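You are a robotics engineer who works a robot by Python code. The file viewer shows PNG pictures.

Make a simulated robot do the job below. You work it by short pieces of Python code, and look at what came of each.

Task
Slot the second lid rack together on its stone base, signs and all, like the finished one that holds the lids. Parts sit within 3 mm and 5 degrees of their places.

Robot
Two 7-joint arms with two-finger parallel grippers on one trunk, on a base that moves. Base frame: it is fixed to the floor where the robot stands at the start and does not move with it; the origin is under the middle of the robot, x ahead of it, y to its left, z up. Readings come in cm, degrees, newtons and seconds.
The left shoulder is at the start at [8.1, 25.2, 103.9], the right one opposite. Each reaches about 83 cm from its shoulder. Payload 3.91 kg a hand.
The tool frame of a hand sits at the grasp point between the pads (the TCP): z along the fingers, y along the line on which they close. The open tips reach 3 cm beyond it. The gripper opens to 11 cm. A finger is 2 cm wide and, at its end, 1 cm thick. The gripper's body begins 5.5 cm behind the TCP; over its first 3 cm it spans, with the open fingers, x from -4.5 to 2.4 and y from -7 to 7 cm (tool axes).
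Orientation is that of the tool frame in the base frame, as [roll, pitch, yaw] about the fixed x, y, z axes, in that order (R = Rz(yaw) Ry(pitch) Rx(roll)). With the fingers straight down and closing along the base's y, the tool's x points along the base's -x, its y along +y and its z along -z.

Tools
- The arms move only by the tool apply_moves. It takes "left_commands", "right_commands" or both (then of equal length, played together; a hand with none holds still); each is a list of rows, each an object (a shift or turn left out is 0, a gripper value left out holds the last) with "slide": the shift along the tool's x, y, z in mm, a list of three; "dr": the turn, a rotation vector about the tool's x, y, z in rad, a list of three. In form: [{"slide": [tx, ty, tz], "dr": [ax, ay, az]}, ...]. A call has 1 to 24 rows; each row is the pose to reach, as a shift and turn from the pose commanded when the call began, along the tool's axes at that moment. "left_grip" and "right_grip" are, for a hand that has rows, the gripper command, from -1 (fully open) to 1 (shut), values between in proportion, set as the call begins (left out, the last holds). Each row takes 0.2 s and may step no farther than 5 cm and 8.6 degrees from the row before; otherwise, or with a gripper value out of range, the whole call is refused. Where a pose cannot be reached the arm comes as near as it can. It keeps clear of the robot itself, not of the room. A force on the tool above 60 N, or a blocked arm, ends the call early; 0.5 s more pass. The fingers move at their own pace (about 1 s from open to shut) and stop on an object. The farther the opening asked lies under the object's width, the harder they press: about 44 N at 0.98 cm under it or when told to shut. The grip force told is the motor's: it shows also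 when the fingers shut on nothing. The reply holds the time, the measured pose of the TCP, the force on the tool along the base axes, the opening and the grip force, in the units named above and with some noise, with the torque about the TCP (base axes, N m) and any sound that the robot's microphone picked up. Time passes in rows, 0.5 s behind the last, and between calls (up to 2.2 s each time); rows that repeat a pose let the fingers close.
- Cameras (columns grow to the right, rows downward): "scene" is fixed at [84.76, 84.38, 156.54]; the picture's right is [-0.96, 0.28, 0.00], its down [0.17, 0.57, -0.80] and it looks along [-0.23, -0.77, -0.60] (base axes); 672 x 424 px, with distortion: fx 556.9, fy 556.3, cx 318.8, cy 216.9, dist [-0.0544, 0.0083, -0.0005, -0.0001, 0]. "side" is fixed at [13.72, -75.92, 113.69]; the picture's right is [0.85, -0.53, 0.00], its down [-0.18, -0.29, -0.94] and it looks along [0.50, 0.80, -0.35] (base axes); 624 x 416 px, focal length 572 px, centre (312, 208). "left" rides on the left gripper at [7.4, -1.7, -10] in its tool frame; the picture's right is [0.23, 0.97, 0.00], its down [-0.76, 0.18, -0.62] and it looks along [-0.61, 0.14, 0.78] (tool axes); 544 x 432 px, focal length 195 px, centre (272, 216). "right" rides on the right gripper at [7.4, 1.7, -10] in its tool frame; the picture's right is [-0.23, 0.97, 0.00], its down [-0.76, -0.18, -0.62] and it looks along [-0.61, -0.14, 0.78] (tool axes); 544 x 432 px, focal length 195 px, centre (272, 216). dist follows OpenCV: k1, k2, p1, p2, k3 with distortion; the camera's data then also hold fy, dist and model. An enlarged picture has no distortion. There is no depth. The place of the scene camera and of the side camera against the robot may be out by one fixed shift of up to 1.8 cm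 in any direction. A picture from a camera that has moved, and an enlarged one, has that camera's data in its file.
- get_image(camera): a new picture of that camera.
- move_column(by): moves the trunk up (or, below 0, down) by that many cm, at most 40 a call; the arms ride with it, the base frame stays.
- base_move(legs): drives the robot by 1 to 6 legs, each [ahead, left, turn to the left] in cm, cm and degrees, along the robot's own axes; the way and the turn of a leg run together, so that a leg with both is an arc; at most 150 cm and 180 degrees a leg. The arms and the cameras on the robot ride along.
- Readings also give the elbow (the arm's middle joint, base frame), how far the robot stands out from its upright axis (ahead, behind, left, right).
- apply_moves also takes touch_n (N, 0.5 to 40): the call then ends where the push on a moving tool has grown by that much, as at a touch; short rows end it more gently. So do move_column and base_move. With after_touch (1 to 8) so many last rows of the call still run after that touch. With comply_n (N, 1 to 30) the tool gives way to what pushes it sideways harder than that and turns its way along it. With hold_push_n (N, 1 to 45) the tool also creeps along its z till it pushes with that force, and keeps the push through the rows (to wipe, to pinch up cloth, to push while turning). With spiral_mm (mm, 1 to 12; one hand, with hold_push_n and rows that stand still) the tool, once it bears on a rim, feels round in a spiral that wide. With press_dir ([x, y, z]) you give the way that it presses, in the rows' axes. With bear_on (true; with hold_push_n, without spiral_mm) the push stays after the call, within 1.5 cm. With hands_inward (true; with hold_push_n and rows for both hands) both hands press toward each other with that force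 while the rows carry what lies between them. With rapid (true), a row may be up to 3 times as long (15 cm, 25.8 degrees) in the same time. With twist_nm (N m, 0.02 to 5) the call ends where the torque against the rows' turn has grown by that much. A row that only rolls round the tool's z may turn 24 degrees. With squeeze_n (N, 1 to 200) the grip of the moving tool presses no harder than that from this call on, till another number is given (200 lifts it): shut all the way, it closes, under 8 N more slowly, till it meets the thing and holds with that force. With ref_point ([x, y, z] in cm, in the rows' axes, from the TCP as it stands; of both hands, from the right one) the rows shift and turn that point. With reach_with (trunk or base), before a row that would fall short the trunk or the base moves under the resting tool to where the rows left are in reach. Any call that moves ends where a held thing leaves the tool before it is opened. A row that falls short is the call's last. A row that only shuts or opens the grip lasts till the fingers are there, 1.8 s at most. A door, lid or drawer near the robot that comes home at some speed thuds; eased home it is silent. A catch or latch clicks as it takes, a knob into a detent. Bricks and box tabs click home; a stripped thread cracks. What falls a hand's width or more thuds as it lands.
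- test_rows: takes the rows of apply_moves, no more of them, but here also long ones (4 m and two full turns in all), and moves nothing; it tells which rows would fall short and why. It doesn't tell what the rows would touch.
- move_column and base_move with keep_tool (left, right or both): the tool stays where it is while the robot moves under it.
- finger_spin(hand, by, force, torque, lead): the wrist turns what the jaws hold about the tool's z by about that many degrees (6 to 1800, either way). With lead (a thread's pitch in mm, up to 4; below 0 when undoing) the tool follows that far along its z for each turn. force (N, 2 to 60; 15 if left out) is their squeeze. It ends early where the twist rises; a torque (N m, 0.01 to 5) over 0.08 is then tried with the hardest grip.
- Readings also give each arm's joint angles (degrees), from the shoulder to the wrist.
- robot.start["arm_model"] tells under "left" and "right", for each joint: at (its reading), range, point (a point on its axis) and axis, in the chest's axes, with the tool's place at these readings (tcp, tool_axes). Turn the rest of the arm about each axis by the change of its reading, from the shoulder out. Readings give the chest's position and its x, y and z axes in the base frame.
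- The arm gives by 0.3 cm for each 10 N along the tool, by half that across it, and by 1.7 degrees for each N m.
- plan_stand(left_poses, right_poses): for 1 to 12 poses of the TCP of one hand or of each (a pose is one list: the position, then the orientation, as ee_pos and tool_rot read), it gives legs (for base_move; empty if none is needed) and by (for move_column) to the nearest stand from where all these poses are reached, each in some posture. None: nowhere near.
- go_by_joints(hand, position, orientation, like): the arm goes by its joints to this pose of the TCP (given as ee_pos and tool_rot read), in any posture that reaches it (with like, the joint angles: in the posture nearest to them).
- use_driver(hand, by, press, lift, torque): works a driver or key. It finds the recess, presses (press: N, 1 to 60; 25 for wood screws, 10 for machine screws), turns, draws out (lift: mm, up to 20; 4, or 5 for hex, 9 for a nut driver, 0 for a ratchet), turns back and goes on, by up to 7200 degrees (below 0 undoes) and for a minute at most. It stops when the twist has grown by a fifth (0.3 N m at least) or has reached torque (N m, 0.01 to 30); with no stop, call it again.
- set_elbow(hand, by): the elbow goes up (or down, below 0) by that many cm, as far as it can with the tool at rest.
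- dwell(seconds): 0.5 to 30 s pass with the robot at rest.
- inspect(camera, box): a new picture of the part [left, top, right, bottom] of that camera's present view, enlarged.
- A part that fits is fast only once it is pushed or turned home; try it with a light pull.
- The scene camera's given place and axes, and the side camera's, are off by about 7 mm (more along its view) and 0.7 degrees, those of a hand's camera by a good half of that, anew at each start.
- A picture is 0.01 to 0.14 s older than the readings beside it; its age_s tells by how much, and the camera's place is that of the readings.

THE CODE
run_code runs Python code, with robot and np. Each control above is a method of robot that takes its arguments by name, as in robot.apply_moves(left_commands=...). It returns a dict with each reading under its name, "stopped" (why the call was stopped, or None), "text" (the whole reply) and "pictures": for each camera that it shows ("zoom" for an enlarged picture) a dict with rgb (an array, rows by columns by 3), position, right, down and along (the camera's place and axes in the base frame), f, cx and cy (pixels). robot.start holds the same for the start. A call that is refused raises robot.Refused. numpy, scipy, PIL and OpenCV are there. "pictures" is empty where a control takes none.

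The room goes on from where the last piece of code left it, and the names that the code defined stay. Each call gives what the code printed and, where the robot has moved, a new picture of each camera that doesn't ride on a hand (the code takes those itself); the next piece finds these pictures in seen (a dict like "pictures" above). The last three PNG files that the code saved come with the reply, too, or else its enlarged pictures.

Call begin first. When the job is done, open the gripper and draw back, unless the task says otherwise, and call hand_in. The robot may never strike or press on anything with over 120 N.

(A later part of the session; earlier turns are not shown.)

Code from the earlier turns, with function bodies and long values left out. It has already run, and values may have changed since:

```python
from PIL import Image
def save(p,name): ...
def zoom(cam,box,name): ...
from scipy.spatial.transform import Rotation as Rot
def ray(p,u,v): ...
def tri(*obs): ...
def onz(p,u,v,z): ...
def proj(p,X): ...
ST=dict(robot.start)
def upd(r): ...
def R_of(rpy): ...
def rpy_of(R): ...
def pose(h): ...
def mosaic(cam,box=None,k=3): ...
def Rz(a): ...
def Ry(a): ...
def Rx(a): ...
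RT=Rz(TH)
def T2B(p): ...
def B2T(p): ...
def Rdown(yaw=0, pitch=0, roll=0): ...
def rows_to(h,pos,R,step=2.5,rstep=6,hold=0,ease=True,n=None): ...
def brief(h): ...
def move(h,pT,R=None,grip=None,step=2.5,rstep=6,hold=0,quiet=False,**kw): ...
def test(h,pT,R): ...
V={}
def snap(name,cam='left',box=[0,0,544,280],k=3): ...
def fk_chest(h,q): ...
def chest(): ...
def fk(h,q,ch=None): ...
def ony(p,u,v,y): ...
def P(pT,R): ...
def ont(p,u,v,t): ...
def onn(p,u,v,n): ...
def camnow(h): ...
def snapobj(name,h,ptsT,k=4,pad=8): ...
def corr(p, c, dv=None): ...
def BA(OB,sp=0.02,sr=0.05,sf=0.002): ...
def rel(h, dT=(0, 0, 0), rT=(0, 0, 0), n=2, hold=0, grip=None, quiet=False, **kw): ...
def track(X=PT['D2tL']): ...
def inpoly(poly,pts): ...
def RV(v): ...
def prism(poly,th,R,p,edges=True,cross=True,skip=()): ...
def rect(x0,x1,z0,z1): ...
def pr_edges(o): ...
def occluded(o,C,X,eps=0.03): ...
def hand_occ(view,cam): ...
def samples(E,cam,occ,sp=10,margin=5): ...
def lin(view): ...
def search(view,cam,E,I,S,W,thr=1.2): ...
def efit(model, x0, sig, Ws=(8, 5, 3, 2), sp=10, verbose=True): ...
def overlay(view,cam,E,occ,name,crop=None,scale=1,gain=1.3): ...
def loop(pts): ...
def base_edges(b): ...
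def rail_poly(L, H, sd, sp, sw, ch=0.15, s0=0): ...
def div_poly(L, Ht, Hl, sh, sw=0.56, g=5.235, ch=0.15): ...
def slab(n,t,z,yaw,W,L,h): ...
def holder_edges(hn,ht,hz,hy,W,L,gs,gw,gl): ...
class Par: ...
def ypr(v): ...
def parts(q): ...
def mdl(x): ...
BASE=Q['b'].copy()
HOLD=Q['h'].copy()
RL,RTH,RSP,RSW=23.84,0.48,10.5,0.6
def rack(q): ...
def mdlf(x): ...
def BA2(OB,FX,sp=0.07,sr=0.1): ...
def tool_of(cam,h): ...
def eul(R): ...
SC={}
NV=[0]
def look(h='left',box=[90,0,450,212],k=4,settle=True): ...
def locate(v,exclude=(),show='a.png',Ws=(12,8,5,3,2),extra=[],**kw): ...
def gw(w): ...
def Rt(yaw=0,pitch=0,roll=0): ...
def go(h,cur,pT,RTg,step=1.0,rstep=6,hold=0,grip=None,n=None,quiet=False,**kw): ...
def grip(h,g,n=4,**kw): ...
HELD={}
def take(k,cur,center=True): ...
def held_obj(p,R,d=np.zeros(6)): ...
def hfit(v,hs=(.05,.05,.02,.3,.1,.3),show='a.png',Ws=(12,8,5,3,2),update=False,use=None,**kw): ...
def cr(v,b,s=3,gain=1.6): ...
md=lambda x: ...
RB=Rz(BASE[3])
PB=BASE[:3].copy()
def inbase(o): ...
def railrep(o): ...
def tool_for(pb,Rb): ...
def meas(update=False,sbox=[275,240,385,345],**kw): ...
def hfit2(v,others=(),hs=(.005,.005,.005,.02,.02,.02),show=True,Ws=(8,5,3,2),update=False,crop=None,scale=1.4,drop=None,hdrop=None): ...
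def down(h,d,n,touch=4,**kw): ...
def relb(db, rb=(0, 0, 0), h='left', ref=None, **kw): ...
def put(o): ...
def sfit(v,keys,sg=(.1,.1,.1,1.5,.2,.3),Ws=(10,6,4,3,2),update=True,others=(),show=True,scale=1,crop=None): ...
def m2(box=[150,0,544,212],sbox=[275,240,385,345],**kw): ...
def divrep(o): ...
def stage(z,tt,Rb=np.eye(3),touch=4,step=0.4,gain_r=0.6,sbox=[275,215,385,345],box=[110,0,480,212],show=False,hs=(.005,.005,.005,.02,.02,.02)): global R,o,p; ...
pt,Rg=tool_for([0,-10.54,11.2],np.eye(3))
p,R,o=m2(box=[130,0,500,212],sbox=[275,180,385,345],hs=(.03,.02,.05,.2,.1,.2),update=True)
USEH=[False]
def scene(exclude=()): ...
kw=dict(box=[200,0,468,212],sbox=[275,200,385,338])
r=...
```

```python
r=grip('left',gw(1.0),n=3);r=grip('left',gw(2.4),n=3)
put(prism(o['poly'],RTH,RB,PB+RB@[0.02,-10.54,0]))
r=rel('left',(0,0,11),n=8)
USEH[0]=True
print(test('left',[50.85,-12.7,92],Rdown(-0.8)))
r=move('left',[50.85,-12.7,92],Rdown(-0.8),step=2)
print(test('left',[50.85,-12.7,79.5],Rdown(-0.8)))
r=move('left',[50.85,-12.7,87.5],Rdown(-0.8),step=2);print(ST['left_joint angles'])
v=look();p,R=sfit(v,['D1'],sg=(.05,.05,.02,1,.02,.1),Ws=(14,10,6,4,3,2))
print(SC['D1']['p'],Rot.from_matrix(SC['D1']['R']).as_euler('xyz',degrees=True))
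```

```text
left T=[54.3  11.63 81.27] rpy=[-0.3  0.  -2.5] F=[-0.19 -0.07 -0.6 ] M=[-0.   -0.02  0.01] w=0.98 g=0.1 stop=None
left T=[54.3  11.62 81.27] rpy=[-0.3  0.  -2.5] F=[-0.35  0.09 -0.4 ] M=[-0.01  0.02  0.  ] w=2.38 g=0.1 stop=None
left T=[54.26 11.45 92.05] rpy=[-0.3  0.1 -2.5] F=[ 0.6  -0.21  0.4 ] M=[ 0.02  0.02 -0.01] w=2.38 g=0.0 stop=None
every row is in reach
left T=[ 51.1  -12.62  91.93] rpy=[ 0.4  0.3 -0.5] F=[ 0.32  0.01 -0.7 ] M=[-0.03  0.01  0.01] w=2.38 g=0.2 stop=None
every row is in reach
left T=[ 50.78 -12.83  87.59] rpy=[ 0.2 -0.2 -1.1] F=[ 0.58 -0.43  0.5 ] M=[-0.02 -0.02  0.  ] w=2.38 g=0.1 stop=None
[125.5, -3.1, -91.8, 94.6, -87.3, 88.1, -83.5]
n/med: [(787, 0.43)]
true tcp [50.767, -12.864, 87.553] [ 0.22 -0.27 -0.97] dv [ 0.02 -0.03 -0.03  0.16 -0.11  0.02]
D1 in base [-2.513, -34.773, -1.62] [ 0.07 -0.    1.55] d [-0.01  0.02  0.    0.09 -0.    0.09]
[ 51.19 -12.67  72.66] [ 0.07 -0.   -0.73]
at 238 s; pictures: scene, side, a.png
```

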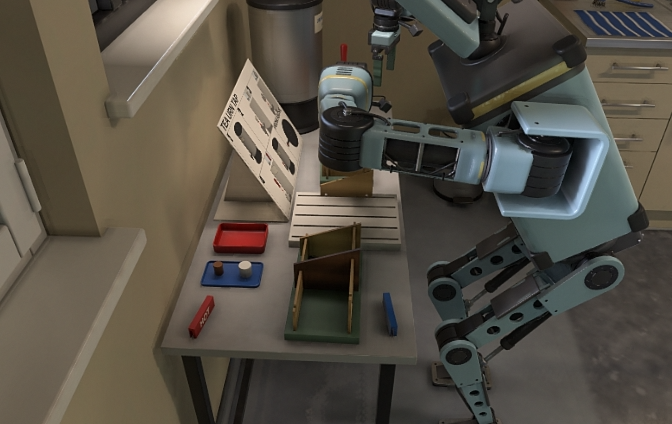

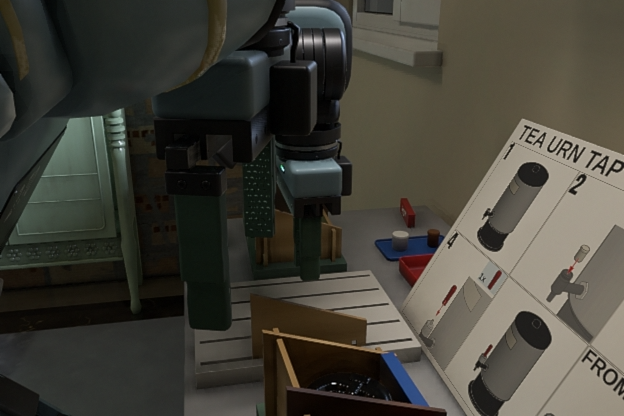

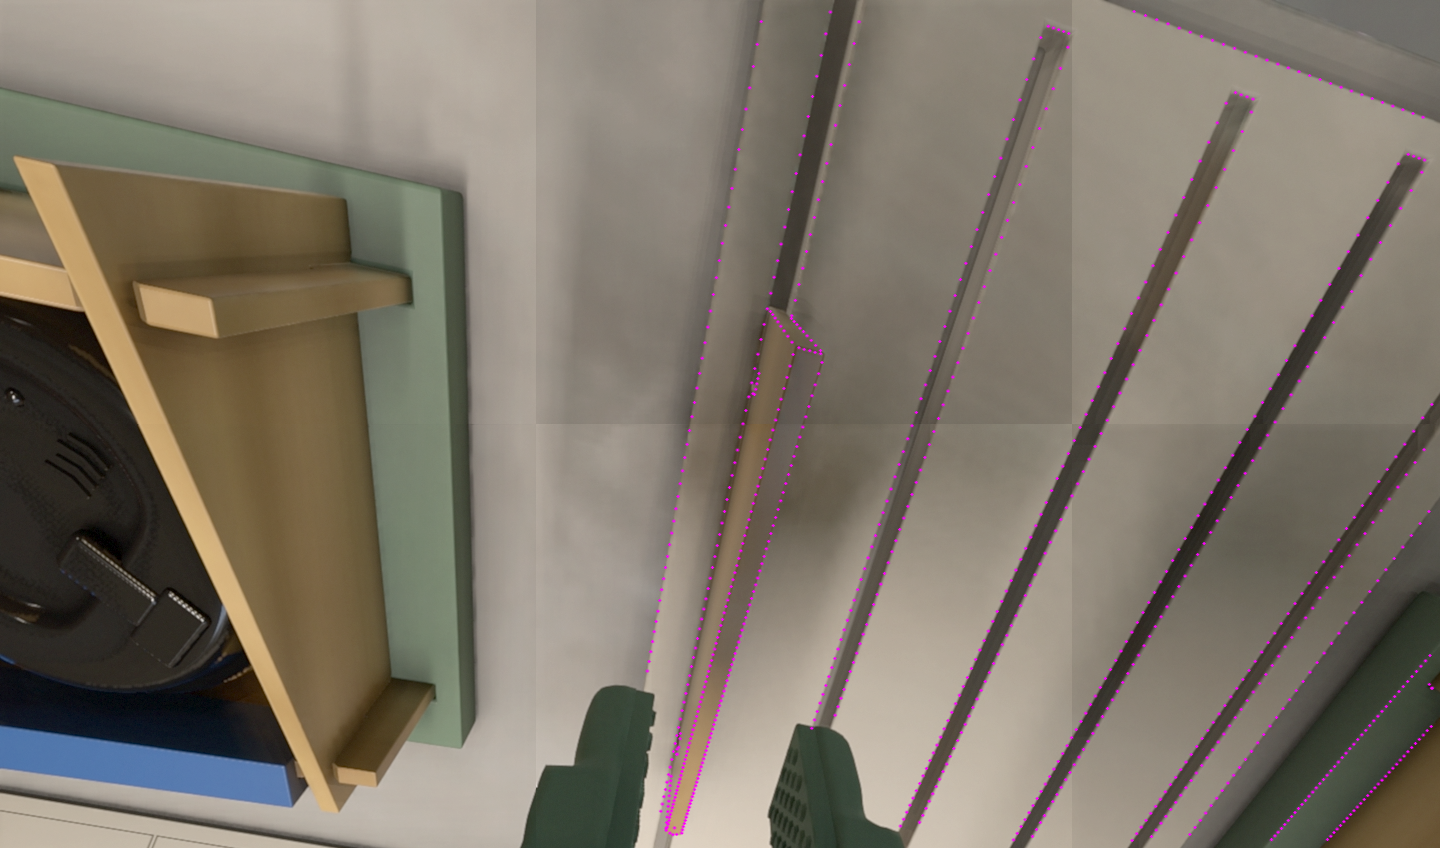

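```python
r=go('left',(p,R),[50.85,-12.68,79.6],Rt(-0.8),touch_n=5)
v=look(box=[200,0,468,212]);p,R=locate(v,Ws=(16,12,8,5,3,2),show=None)
assert not r['stopped'] and abs(p[1]+12.68)<0.15
r=grip('left',1.0,n=6)
take('D1',(p,R));print(HELD['p'])
v=look(box=[200,0,468,212]);p,R,o=hfit2(v,hs=(.1,.05,.05,.3,.1,.3),Ws=(16,12,8,5,3,2),update=True,scale=1)
r=rel('left',(0,0,2.5),n=10,touch_n=10)
v=look(box=[200,0,468,212])
a=np.hstack([cr(V['v%d'%(NV[0]-k)],(280,200,500,500)) for k in(1,0)]);Image.fromarray(a).save('b.png')
```

```text
left T=[ 50.71 -12.62  79.53] rpy=[-0.2 -0.3 -1. ] F=[0.06 0.44 0.2 ] M=[ 0.02 -0.02 -0.01] w=2.38 g=0.1 stop=None
n/med: [(358, 0.32)]
true tcp [50.839, -12.773, 79.515] [-0.23 -0.35 -1.03] dv [ 0.04  0.06 -0.13 -0.   -0.04 -0.02] sd [0.008, 0.003, 0.008, 0.017, 0.049, 0.031]
left T=[ 50.73 -12.56  79.53] rpy=[-0.1  0.2 -0.9] F=[-0.2   2.68 -0.2 ] M=[0.14 0.01 0.02] w=0.39 g=44.1 stop=None
[-0.31  0.    6.85]
n/med: [(337, 0.26)]
true tcp [50.843, -12.718, 79.495] [ 0.03  0.19 -0.98] dv [-0.   -0.06 -0.09  0.06 -0.04 -0.02] held d [0.038, -0.015, 0.02, 0.429, -0.096, -0.372]
left T=[ 50.74 -12.52  82.19] rpy=[-0.2  0.1 -1.1] F=[ 0.47  0.48 -0.7 ] M=[-0.02 -0.02 -0.01] w=0.39 g=44.2 stop=None
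at 247 s; pictures: scene, side, a.png, b.png
```

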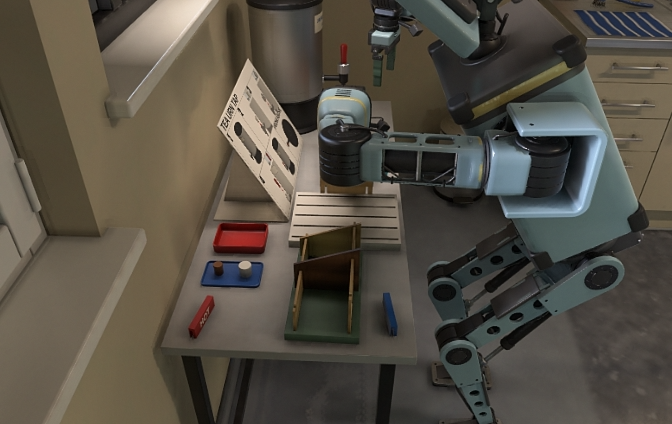

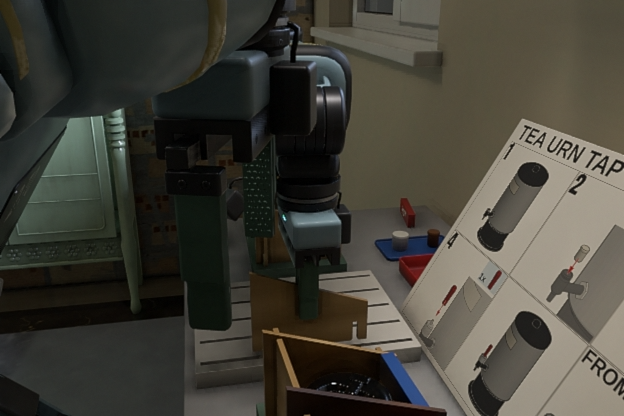

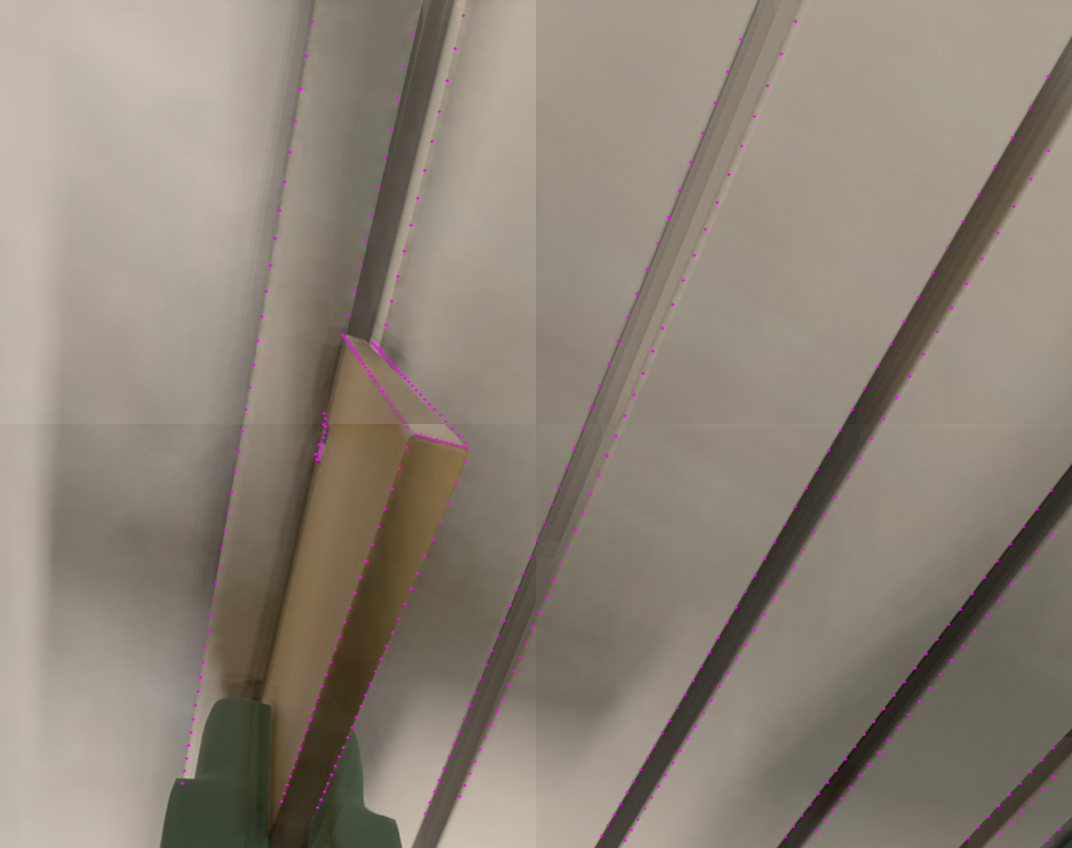

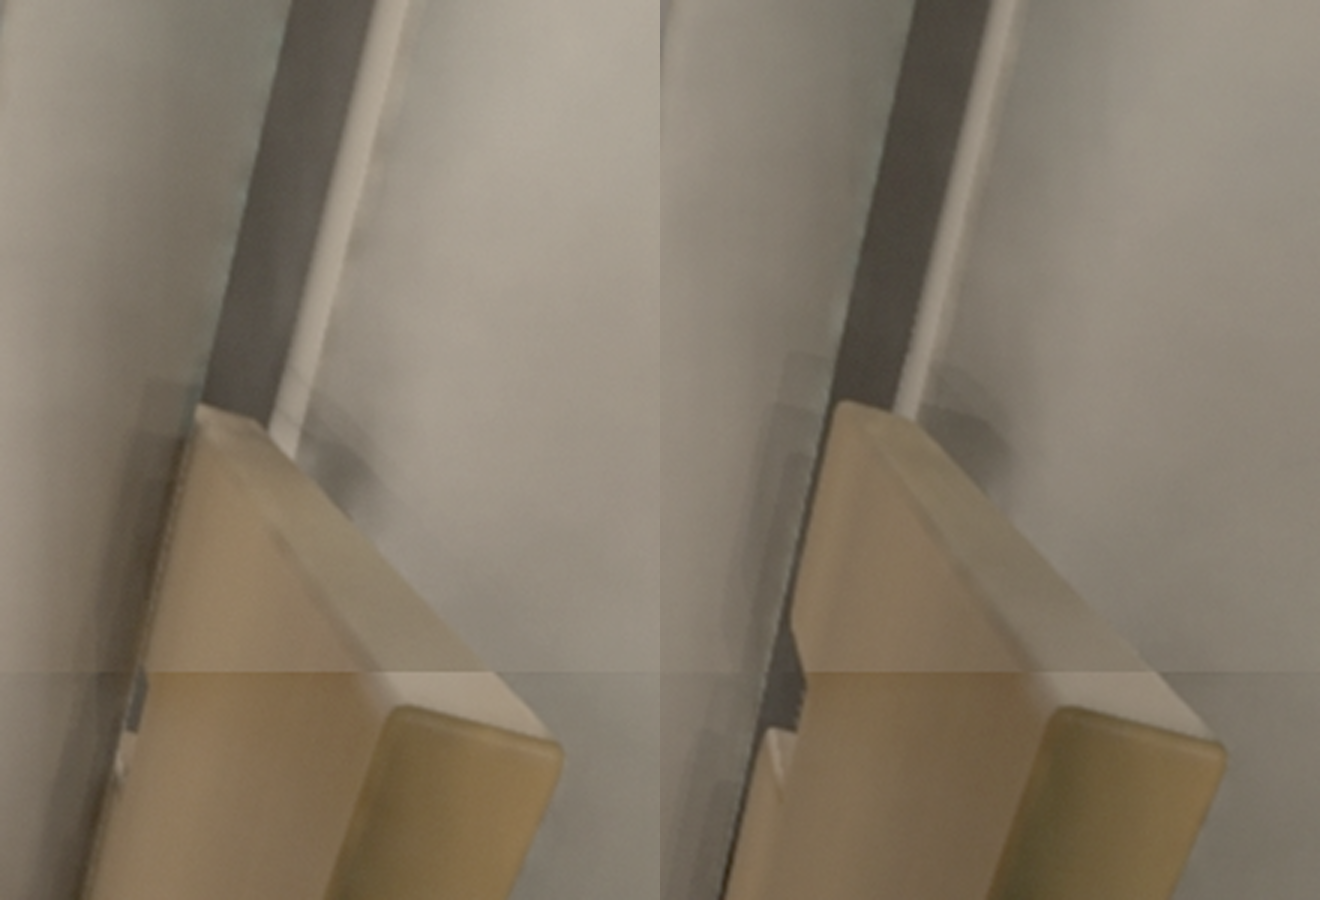

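```python
r=rel('left',(0,0,13.5),n=8)
USEH[0]=False
r=move('left',[55.2,32.4,95.6],Rdown(-2.3),step=2,rstep=5)
pt,Rg=tool_for([0,10.46,11.2],np.eye(3));print(pt)
r=move('left',pt,RT@Rg,step=1.0);print(ST['left_joint angles'])
p,R,o=m2(box=[70,0,338,212],sbox=[275,210,385,348],hs=(.08,.03,.08,.5,.5,.5),Ws=(12,10,7,5,3,2),update=True);divrep(o)
```

```text
left T=[ 50.75 -12.57  95.54] rpy=[-0.2  0.1 -1.1] F=[-0.17  0.47  0.7 ] M=[0.01 0.03 0.  ] w=0.39 g=44.1 stop=None
left T=[55.11 32.26 95.73] rpy=[ 0.  -0.2 -1.7] F=[-0.07  0.19 -0.4 ] M=[0.   0.02 0.01] w=0.39 g=43.8 stop=None
[55.19 32.45 92.36]
left T=[55.14 32.5  92.27] rpy=[ 0.5 -0.1 -2.9] F=[-0.08 -0.67 -0.6 ] M=[-0.03  0.02 -0.02] w=0.39 g=43.6 stop=None
[118.0, 69.9, -75.0, 118.3, -86.5, 100.6, -134.4]
n/med: [(869, 0.32), (541, 0.5)]
true tcp [54.969, 32.394, 92.251] [ 0.72 -0.08 -2.78] dv [-0.15 -0.09 -0.02  0.3  -0.14  0.1 ] held d [-0.062, 0.012, 0.046, -0.384, -0.373, 0.289]
slot mouths [-5.369, 10.524, 11.033] [5.111, 10.447, 11.07] 8 up at tall [-5.398, 10.431, 19.033] rpy [ 0.67 -0.2  -0.42]
at 255 s; pictures: scene, side, a.png, b.png
```

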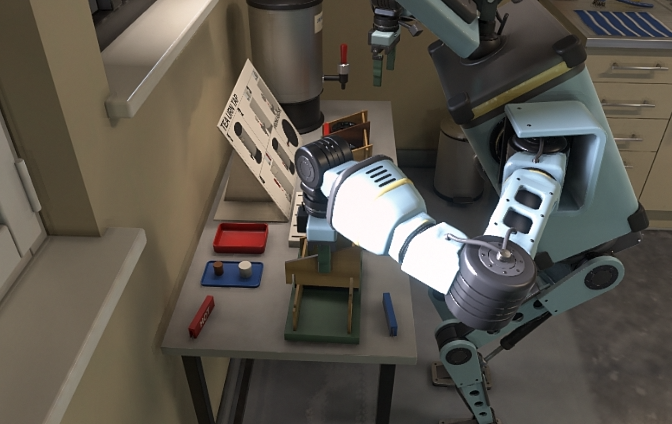

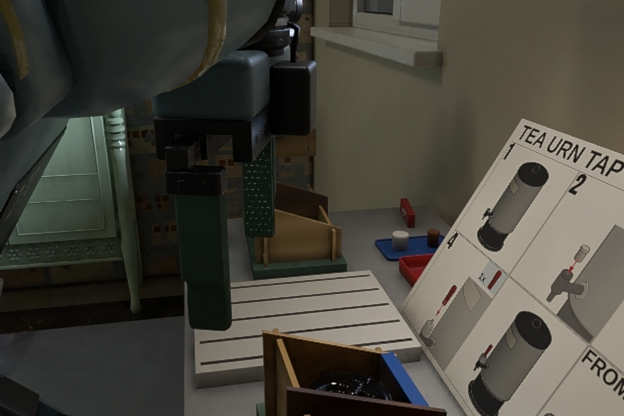

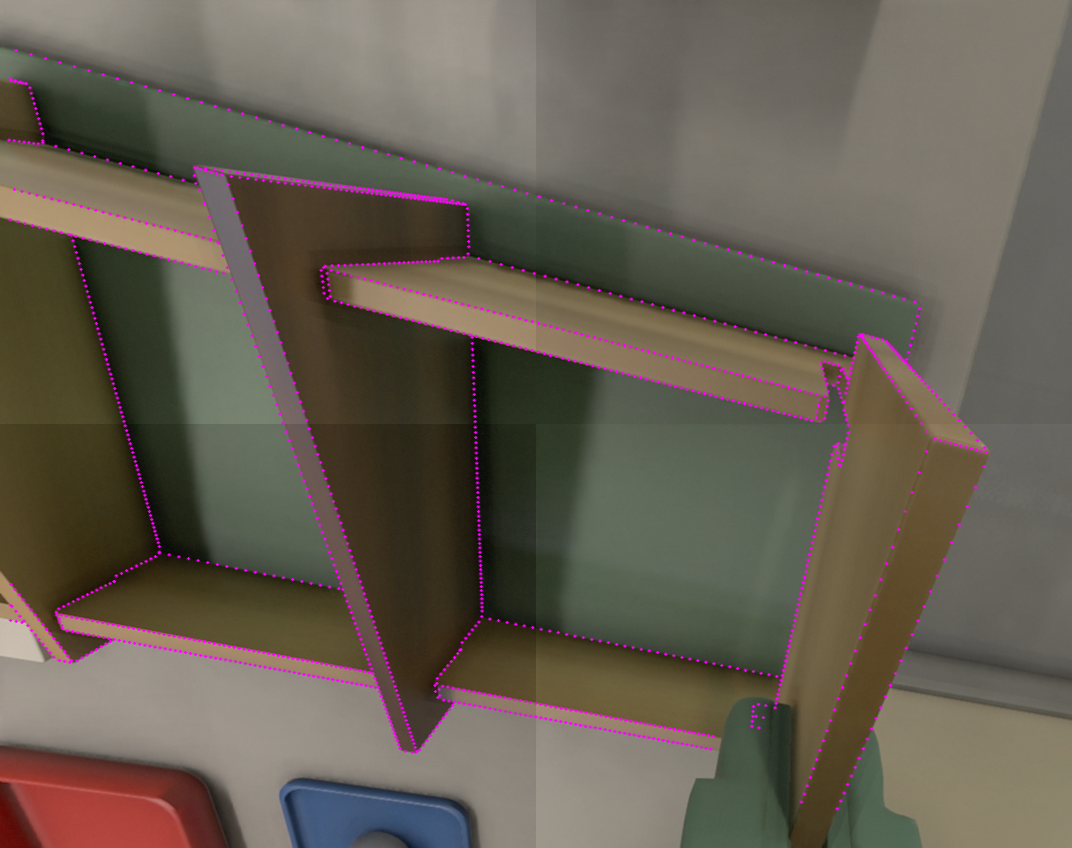

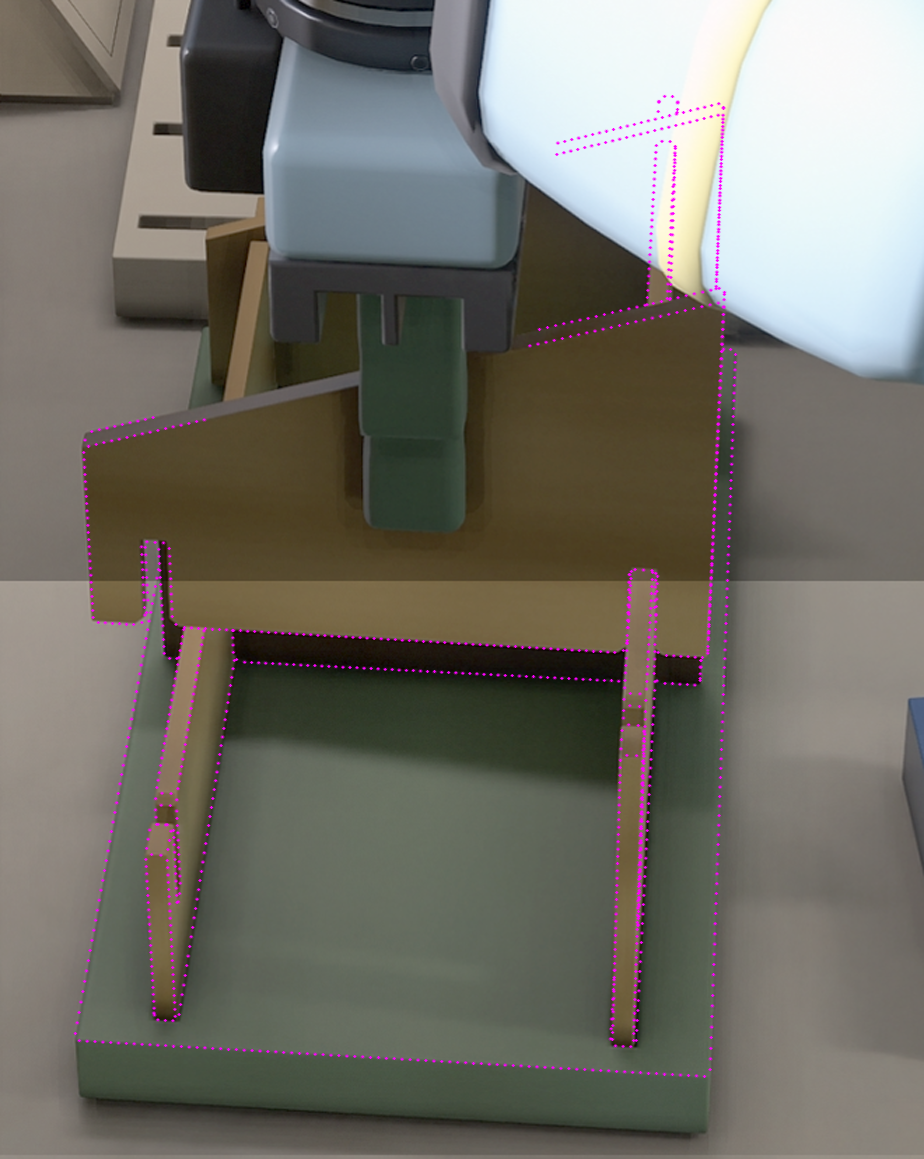

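```python
kw=dict(box=[70,0,338,212],sbox=[275,210,385,348])
r=stage(10.2,10.46,gain_r=1.0,**kw)
r=stage(9.5,10.46,gain_r=0.5,**kw)
if not r['stopped']: r=stage(7.1,10.46,gain_r=0.4,show=True,**kw)
```

```text
left T=[55.26 32.56 91.44] rpy=[-0.5 -0.1 -2.3] F=[ 0.34  0.23 -0.7 ] M=[0.   0.02 0.03] w=0.39 g=43.9 stop=None
n/med: [(873, 0.28), (560, 0.56)]
true tcp [55.147, 32.48, 91.446] [-0.27 -0.15 -2.27] dv [-0.09 -0.05 -0.03  0.18 -0.2   0.12] held d [0.002, 0.0, -0.0, -0.003, 0.003, -0.001]
slot mouths [-5.188, 10.456, 10.223] [5.292, 10.473, 10.273] 8 up at tall [-5.226, 10.499, 18.223] rpy [-0.31 -0.27  0.09]
left T=[55.08 32.52 90.65] rpy=[ 0.1  0.  -2.4] F=[-0.84  0.87 -1.4 ] M=[ 0.02  0.02 -0.04] w=0.39 g=44.2 stop=None
n/med: [(845, 0.29), (487, 0.54)]
true tcp [55.058, 32.448, 90.655] [ 0.25 -0.08 -2.29] dv [-0.05 -0.13 -0.15  0.34 -0.14  0.12] held d [0.002, -0.0, -0.001, 0.003, -0.002, 0.001]
slot mouths [-5.285, 10.483, 9.438] [5.195, 10.495, 9.475] 8 up at tall [-5.313, 10.456, 17.438] rpy [ 0.2  -0.2   0.07]
left T=[55.05 32.51 88.23] rpy=[-0.   0.1 -2.4] F=[ 0.38  0.13 -0.9 ] M=[-0.04  0.02  0.  ] w=0.39 g=44.9 stop=None
n/med: [(848, 0.37), (444, 0.68)]
true tcp [55.076, 32.369, 88.282] [ 0.23 -0.04 -2.25] dv [-0.01 -0.11  0.1   0.22 -0.16  0.13] held d [0.0, 0.0, -0.001, -0.002, -0.004, 0.002]
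slot mouths [-5.267, 10.401, 7.068] [5.213, 10.42, 7.098] 8 up at tall [-5.29, 10.375, 15.068] rpy [ 0.18 -0.17  0.1 ]
at 260 s; pictures: scene, side, a.png, b.png
```

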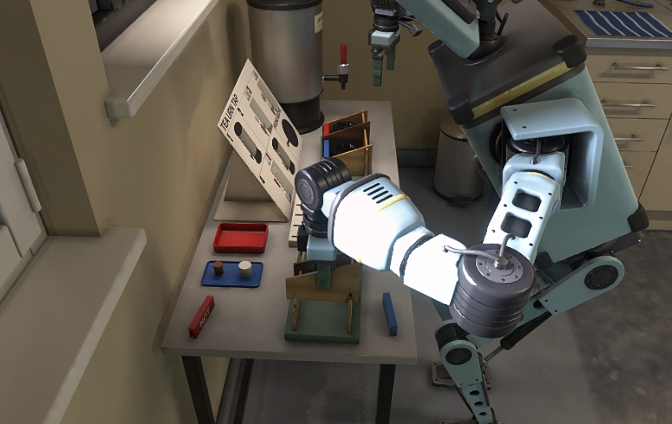

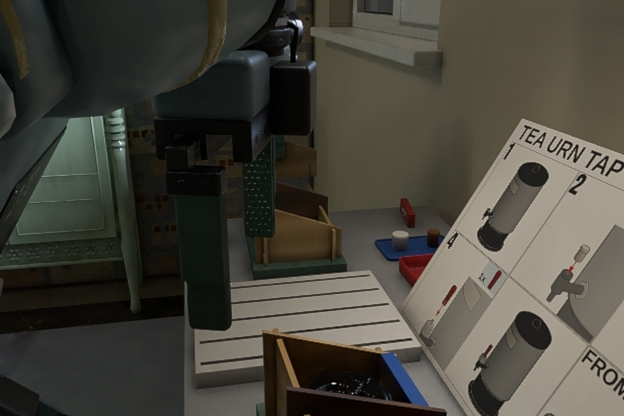

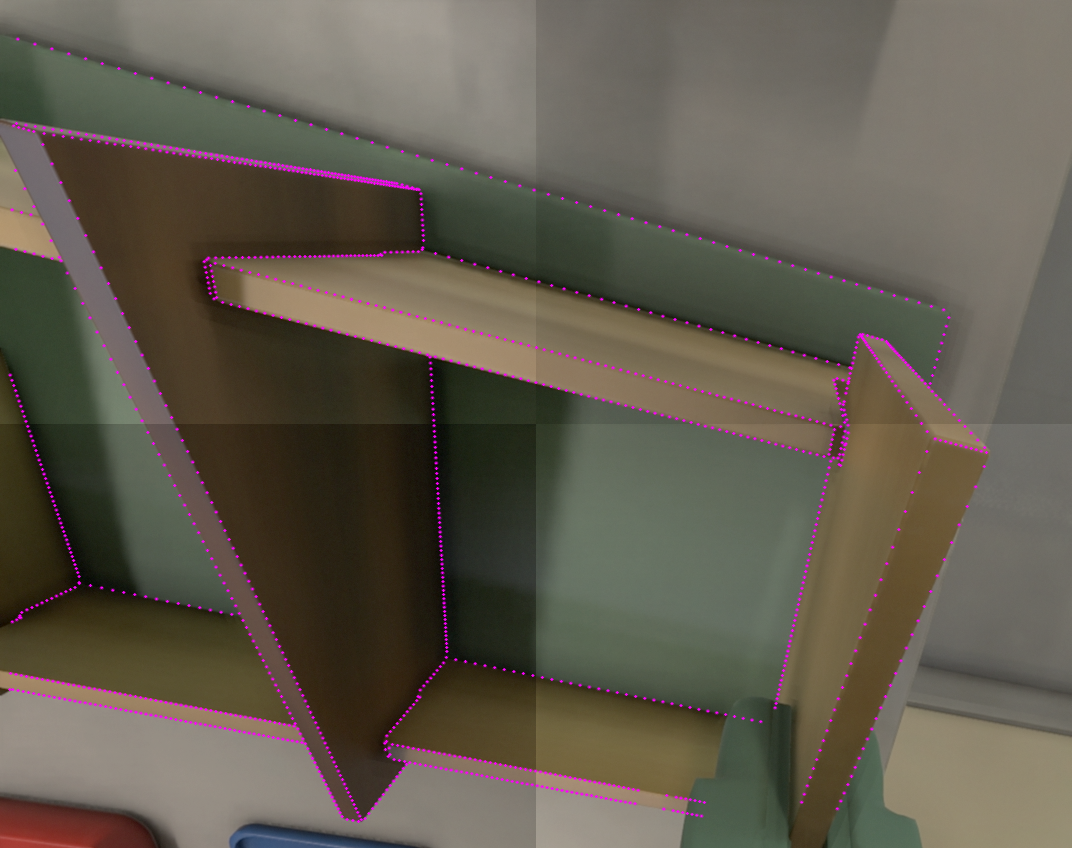

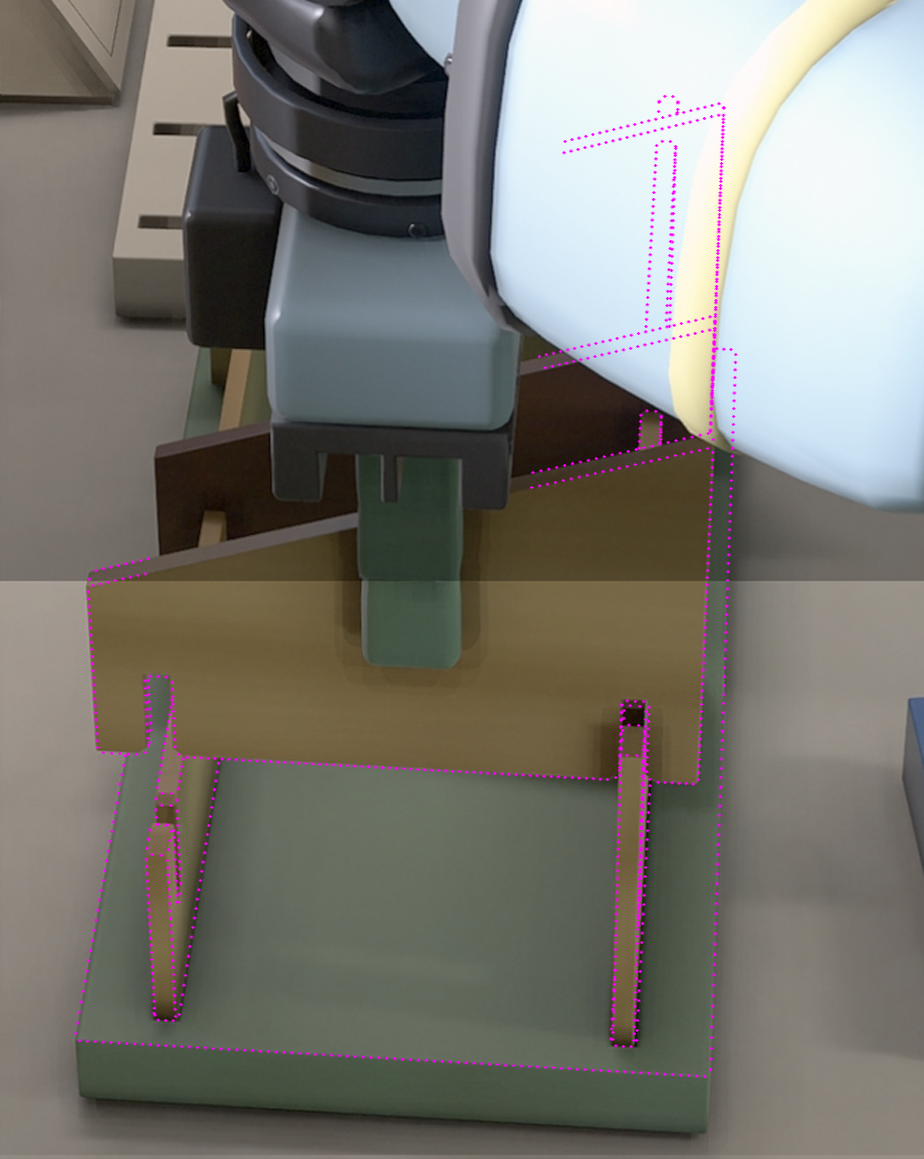

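```python
r=stage(5.6,10.46,gain_r=0.1,step=0.2,touch=5,**kw)
if not r['stopped']: r=stage(3.1,10.46,gain_r=0.1,step=0.3,touch=5,**kw)
if not r['stopped']: r=stage(1.6,10.46,gain_r=0,step=0.15,touch=6,**kw)
if not r['stopped']: r=stage(-0.5,10.46,gain_r=0,step=0.13,touch=7,show=True,hs=(.01,.01,.03,.1,.1,.1),**kw)
```

```text
left T=[55.2  32.64 86.76] rpy=[-0.   0.  -2.4] F=[-0.32 -0.01 -0.4 ] M=[-0.01  0.03  0.04] w=0.39 g=43.8 stop=None
n/med: [(815, 0.4), (399, 0.62)]
true tcp [55.125, 32.458, 86.8] [ 0.2  -0.03 -2.21] dv [-0.05 -0.1   0.14  0.29  0.02  0.16] held d [0.001, 0.0, -0.001, -0.001, 0.001, -0.001]
slot mouths [-5.223, 10.485, 5.587] [5.257, 10.511, 5.615] 8 up at tall [-5.245, 10.463, 13.587] rpy [ 0.15 -0.15  0.14]
left T=[55.09 32.28 84.32] rpy=[-0.3  0.4 -2.5] F=[ 0.38  0.13 -0.9 ] M=[ 0.01 -0.01 -0.03] w=0.39 g=44.0 stop=None
n/med: [(693, 0.4), (417, 0.55)]
true tcp [55.129, 32.405, 84.321] [-0.08  0.2  -2.32] dv [-0.07 -0.   -0.03  0.17 -0.2   0.16] held d [0.004, 0.002, -0.0, 0.001, -0.002, -0.001]
slot mouths [-5.248, 10.409, 3.127] [5.232, 10.416, 3.113] 8 up at tall [-5.238, 10.426, 11.127] rpy [-0.12  0.08  0.04]
left T=[55.2  32.72 82.86] rpy=[-0.3  0.3 -2.4] F=[ 0.19 -0.25 -0.4 ] M=[-0.01  0.02  0.02] w=0.39 g=43.8 stop=None
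n/med: [(555, 0.43), (429, 0.51)]
true tcp [55.169, 32.476, 82.762] [-0.06  0.24 -2.37] dv [-0.07 -0.05  0.    0.27 -0.08  0.07] held d [0.009, 0.001, -0.001, 0.004, -0.002, -0.001]
slot mouths [-5.22, 10.486, 1.572] [5.26, 10.484, 1.551] 8 up at tall [-5.204, 10.502, 9.572] rpy [-0.11  0.11 -0.01]
left T=[55.26 32.48 81.12] rpy=[-0.3  0.2 -2.4] F=[-0.38 -0.13  0.3 ] M=[ 0.01 -0.04  0.03] w=0.39 g=44.3 stop=stopped in row 16 (left hand): the force on the tool changed by as much as was asked; the commanded pose now lies on the row's line, as far along as the tool got
n/med: [(509, 0.5), (402, 0.53)]
true tcp [55.172, 32.42, 81.169] [-0.07  0.27 -2.44] dv [ 0.01 -0.06 -0.07  0.19 -0.06 -0.01] held d [0.018, 0.001, 0.017, 0.119, -0.098, 0.025]
slot mouths [-5.217, 10.424, -0.044] [5.263, 10.404, -0.053] 8 up at tall [-5.21, 10.457, 7.956] rpy [-0.24  0.05 -0.11]
at 273 s; pictures: scene, side, a.png, b.png
```

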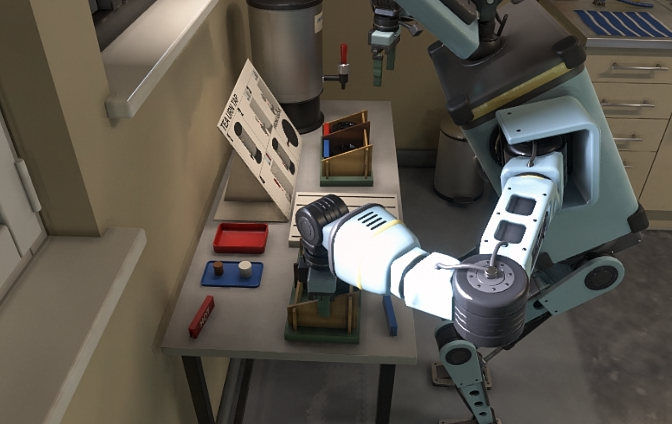

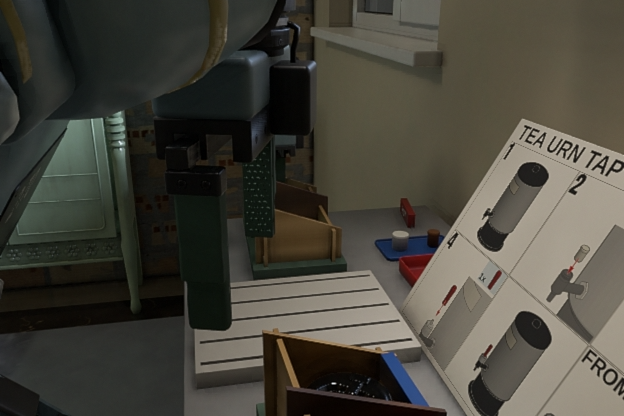

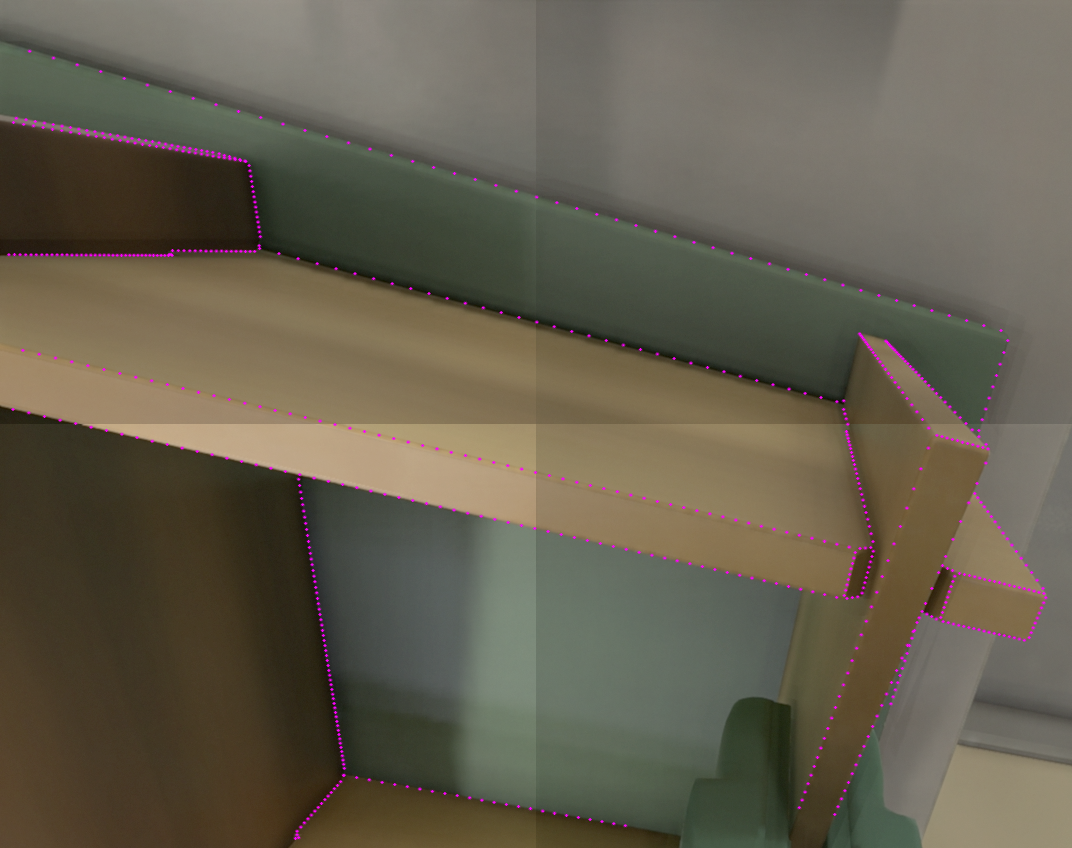

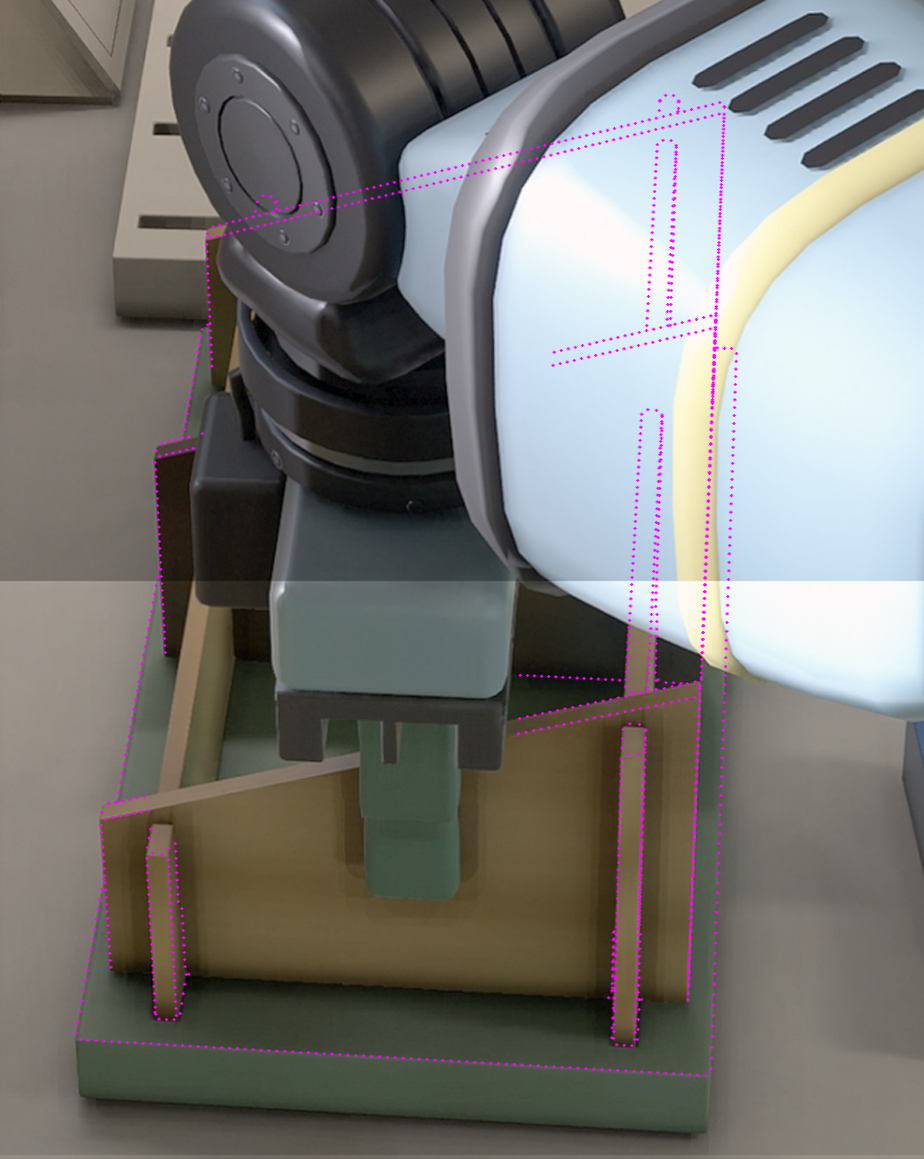

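```python
r=grip('left',gw(1.0),n=3);r=grip('left',gw(2.4),n=3)
put(prism(o['poly'],RTH,RB,PB+RB@[0.02,10.44,0]))
r=rel('left',(0,0,11),n=8)
r=move('left',[50,26,92],Rdown(0),step=2,grip=gw(6))
va=look(box=[150,0,420,212]);p,R=locate(va,show=None)
r=move('left',[50,27,92],Rdown(90),step=2)
vb=look(box=[200,0,468,212]);p,R=locate(vb,show=None)
save(va,'a.png');save(vb,'b.png')
```

```text
left T=[55.26 32.49 81.12] rpy=[-0.3  0.3 -2.4] F=[ 0.26 -0.12 -0.2 ] M=[ 0.02  0.01 -0.01] w=1.02 g=0.2 stop=None
left T=[55.27 32.49 81.12] rpy=[-0.3  0.3 -2.4] F=[-0.77  0.68 -0.1 ] M=[ 0.01 -0.05  0.  ] w=2.42 g=0.0 stop=None
left T=[55.28 32.61 92.24] rpy=[-0.3  0.2 -2.4] F=[-0.14  0.69  1.1 ] M=[0.01 0.03 0.  ] w=2.42 g=0.1 stop=None
left T=[49.77 25.97 91.87] rpy=[ 0.2 -0.2 -0.1] F=[-0.68  0.72  0.  ] M=[ 0.03 -0.01  0.01] w=5.99 g=0.0 stop=None
n/med: [(480, 0.31)]
true tcp [49.82, 25.817, 91.874] [ 0.11  0.04 -0.2 ] dv [-0.09 -0.12 -0.03  0.02  0.1   0.05] sd [0.01, 0.016, 0.01, 0.033, 0.022, 0.018]
left T=[49.89 26.9  91.87] rpy=[ 0.1 -0.1 89.9] F=[0.59 0.74 0.7 ] M=[-0.01  0.01  0.01] w=5.99 g=0.1 stop=None
n/med: [(480, 0.3)]
true tcp [50.004, 26.848, 92.048] [ 0.26 -0.04 90.01] dv [ 0.01 -0.02 -0.03  0.05  0.12  0.  ] sd [0.01, 0.009, 0.014, 0.027, 0.028, 0.018]
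at 283 s; pictures: scene, side, a.png, b.png
```

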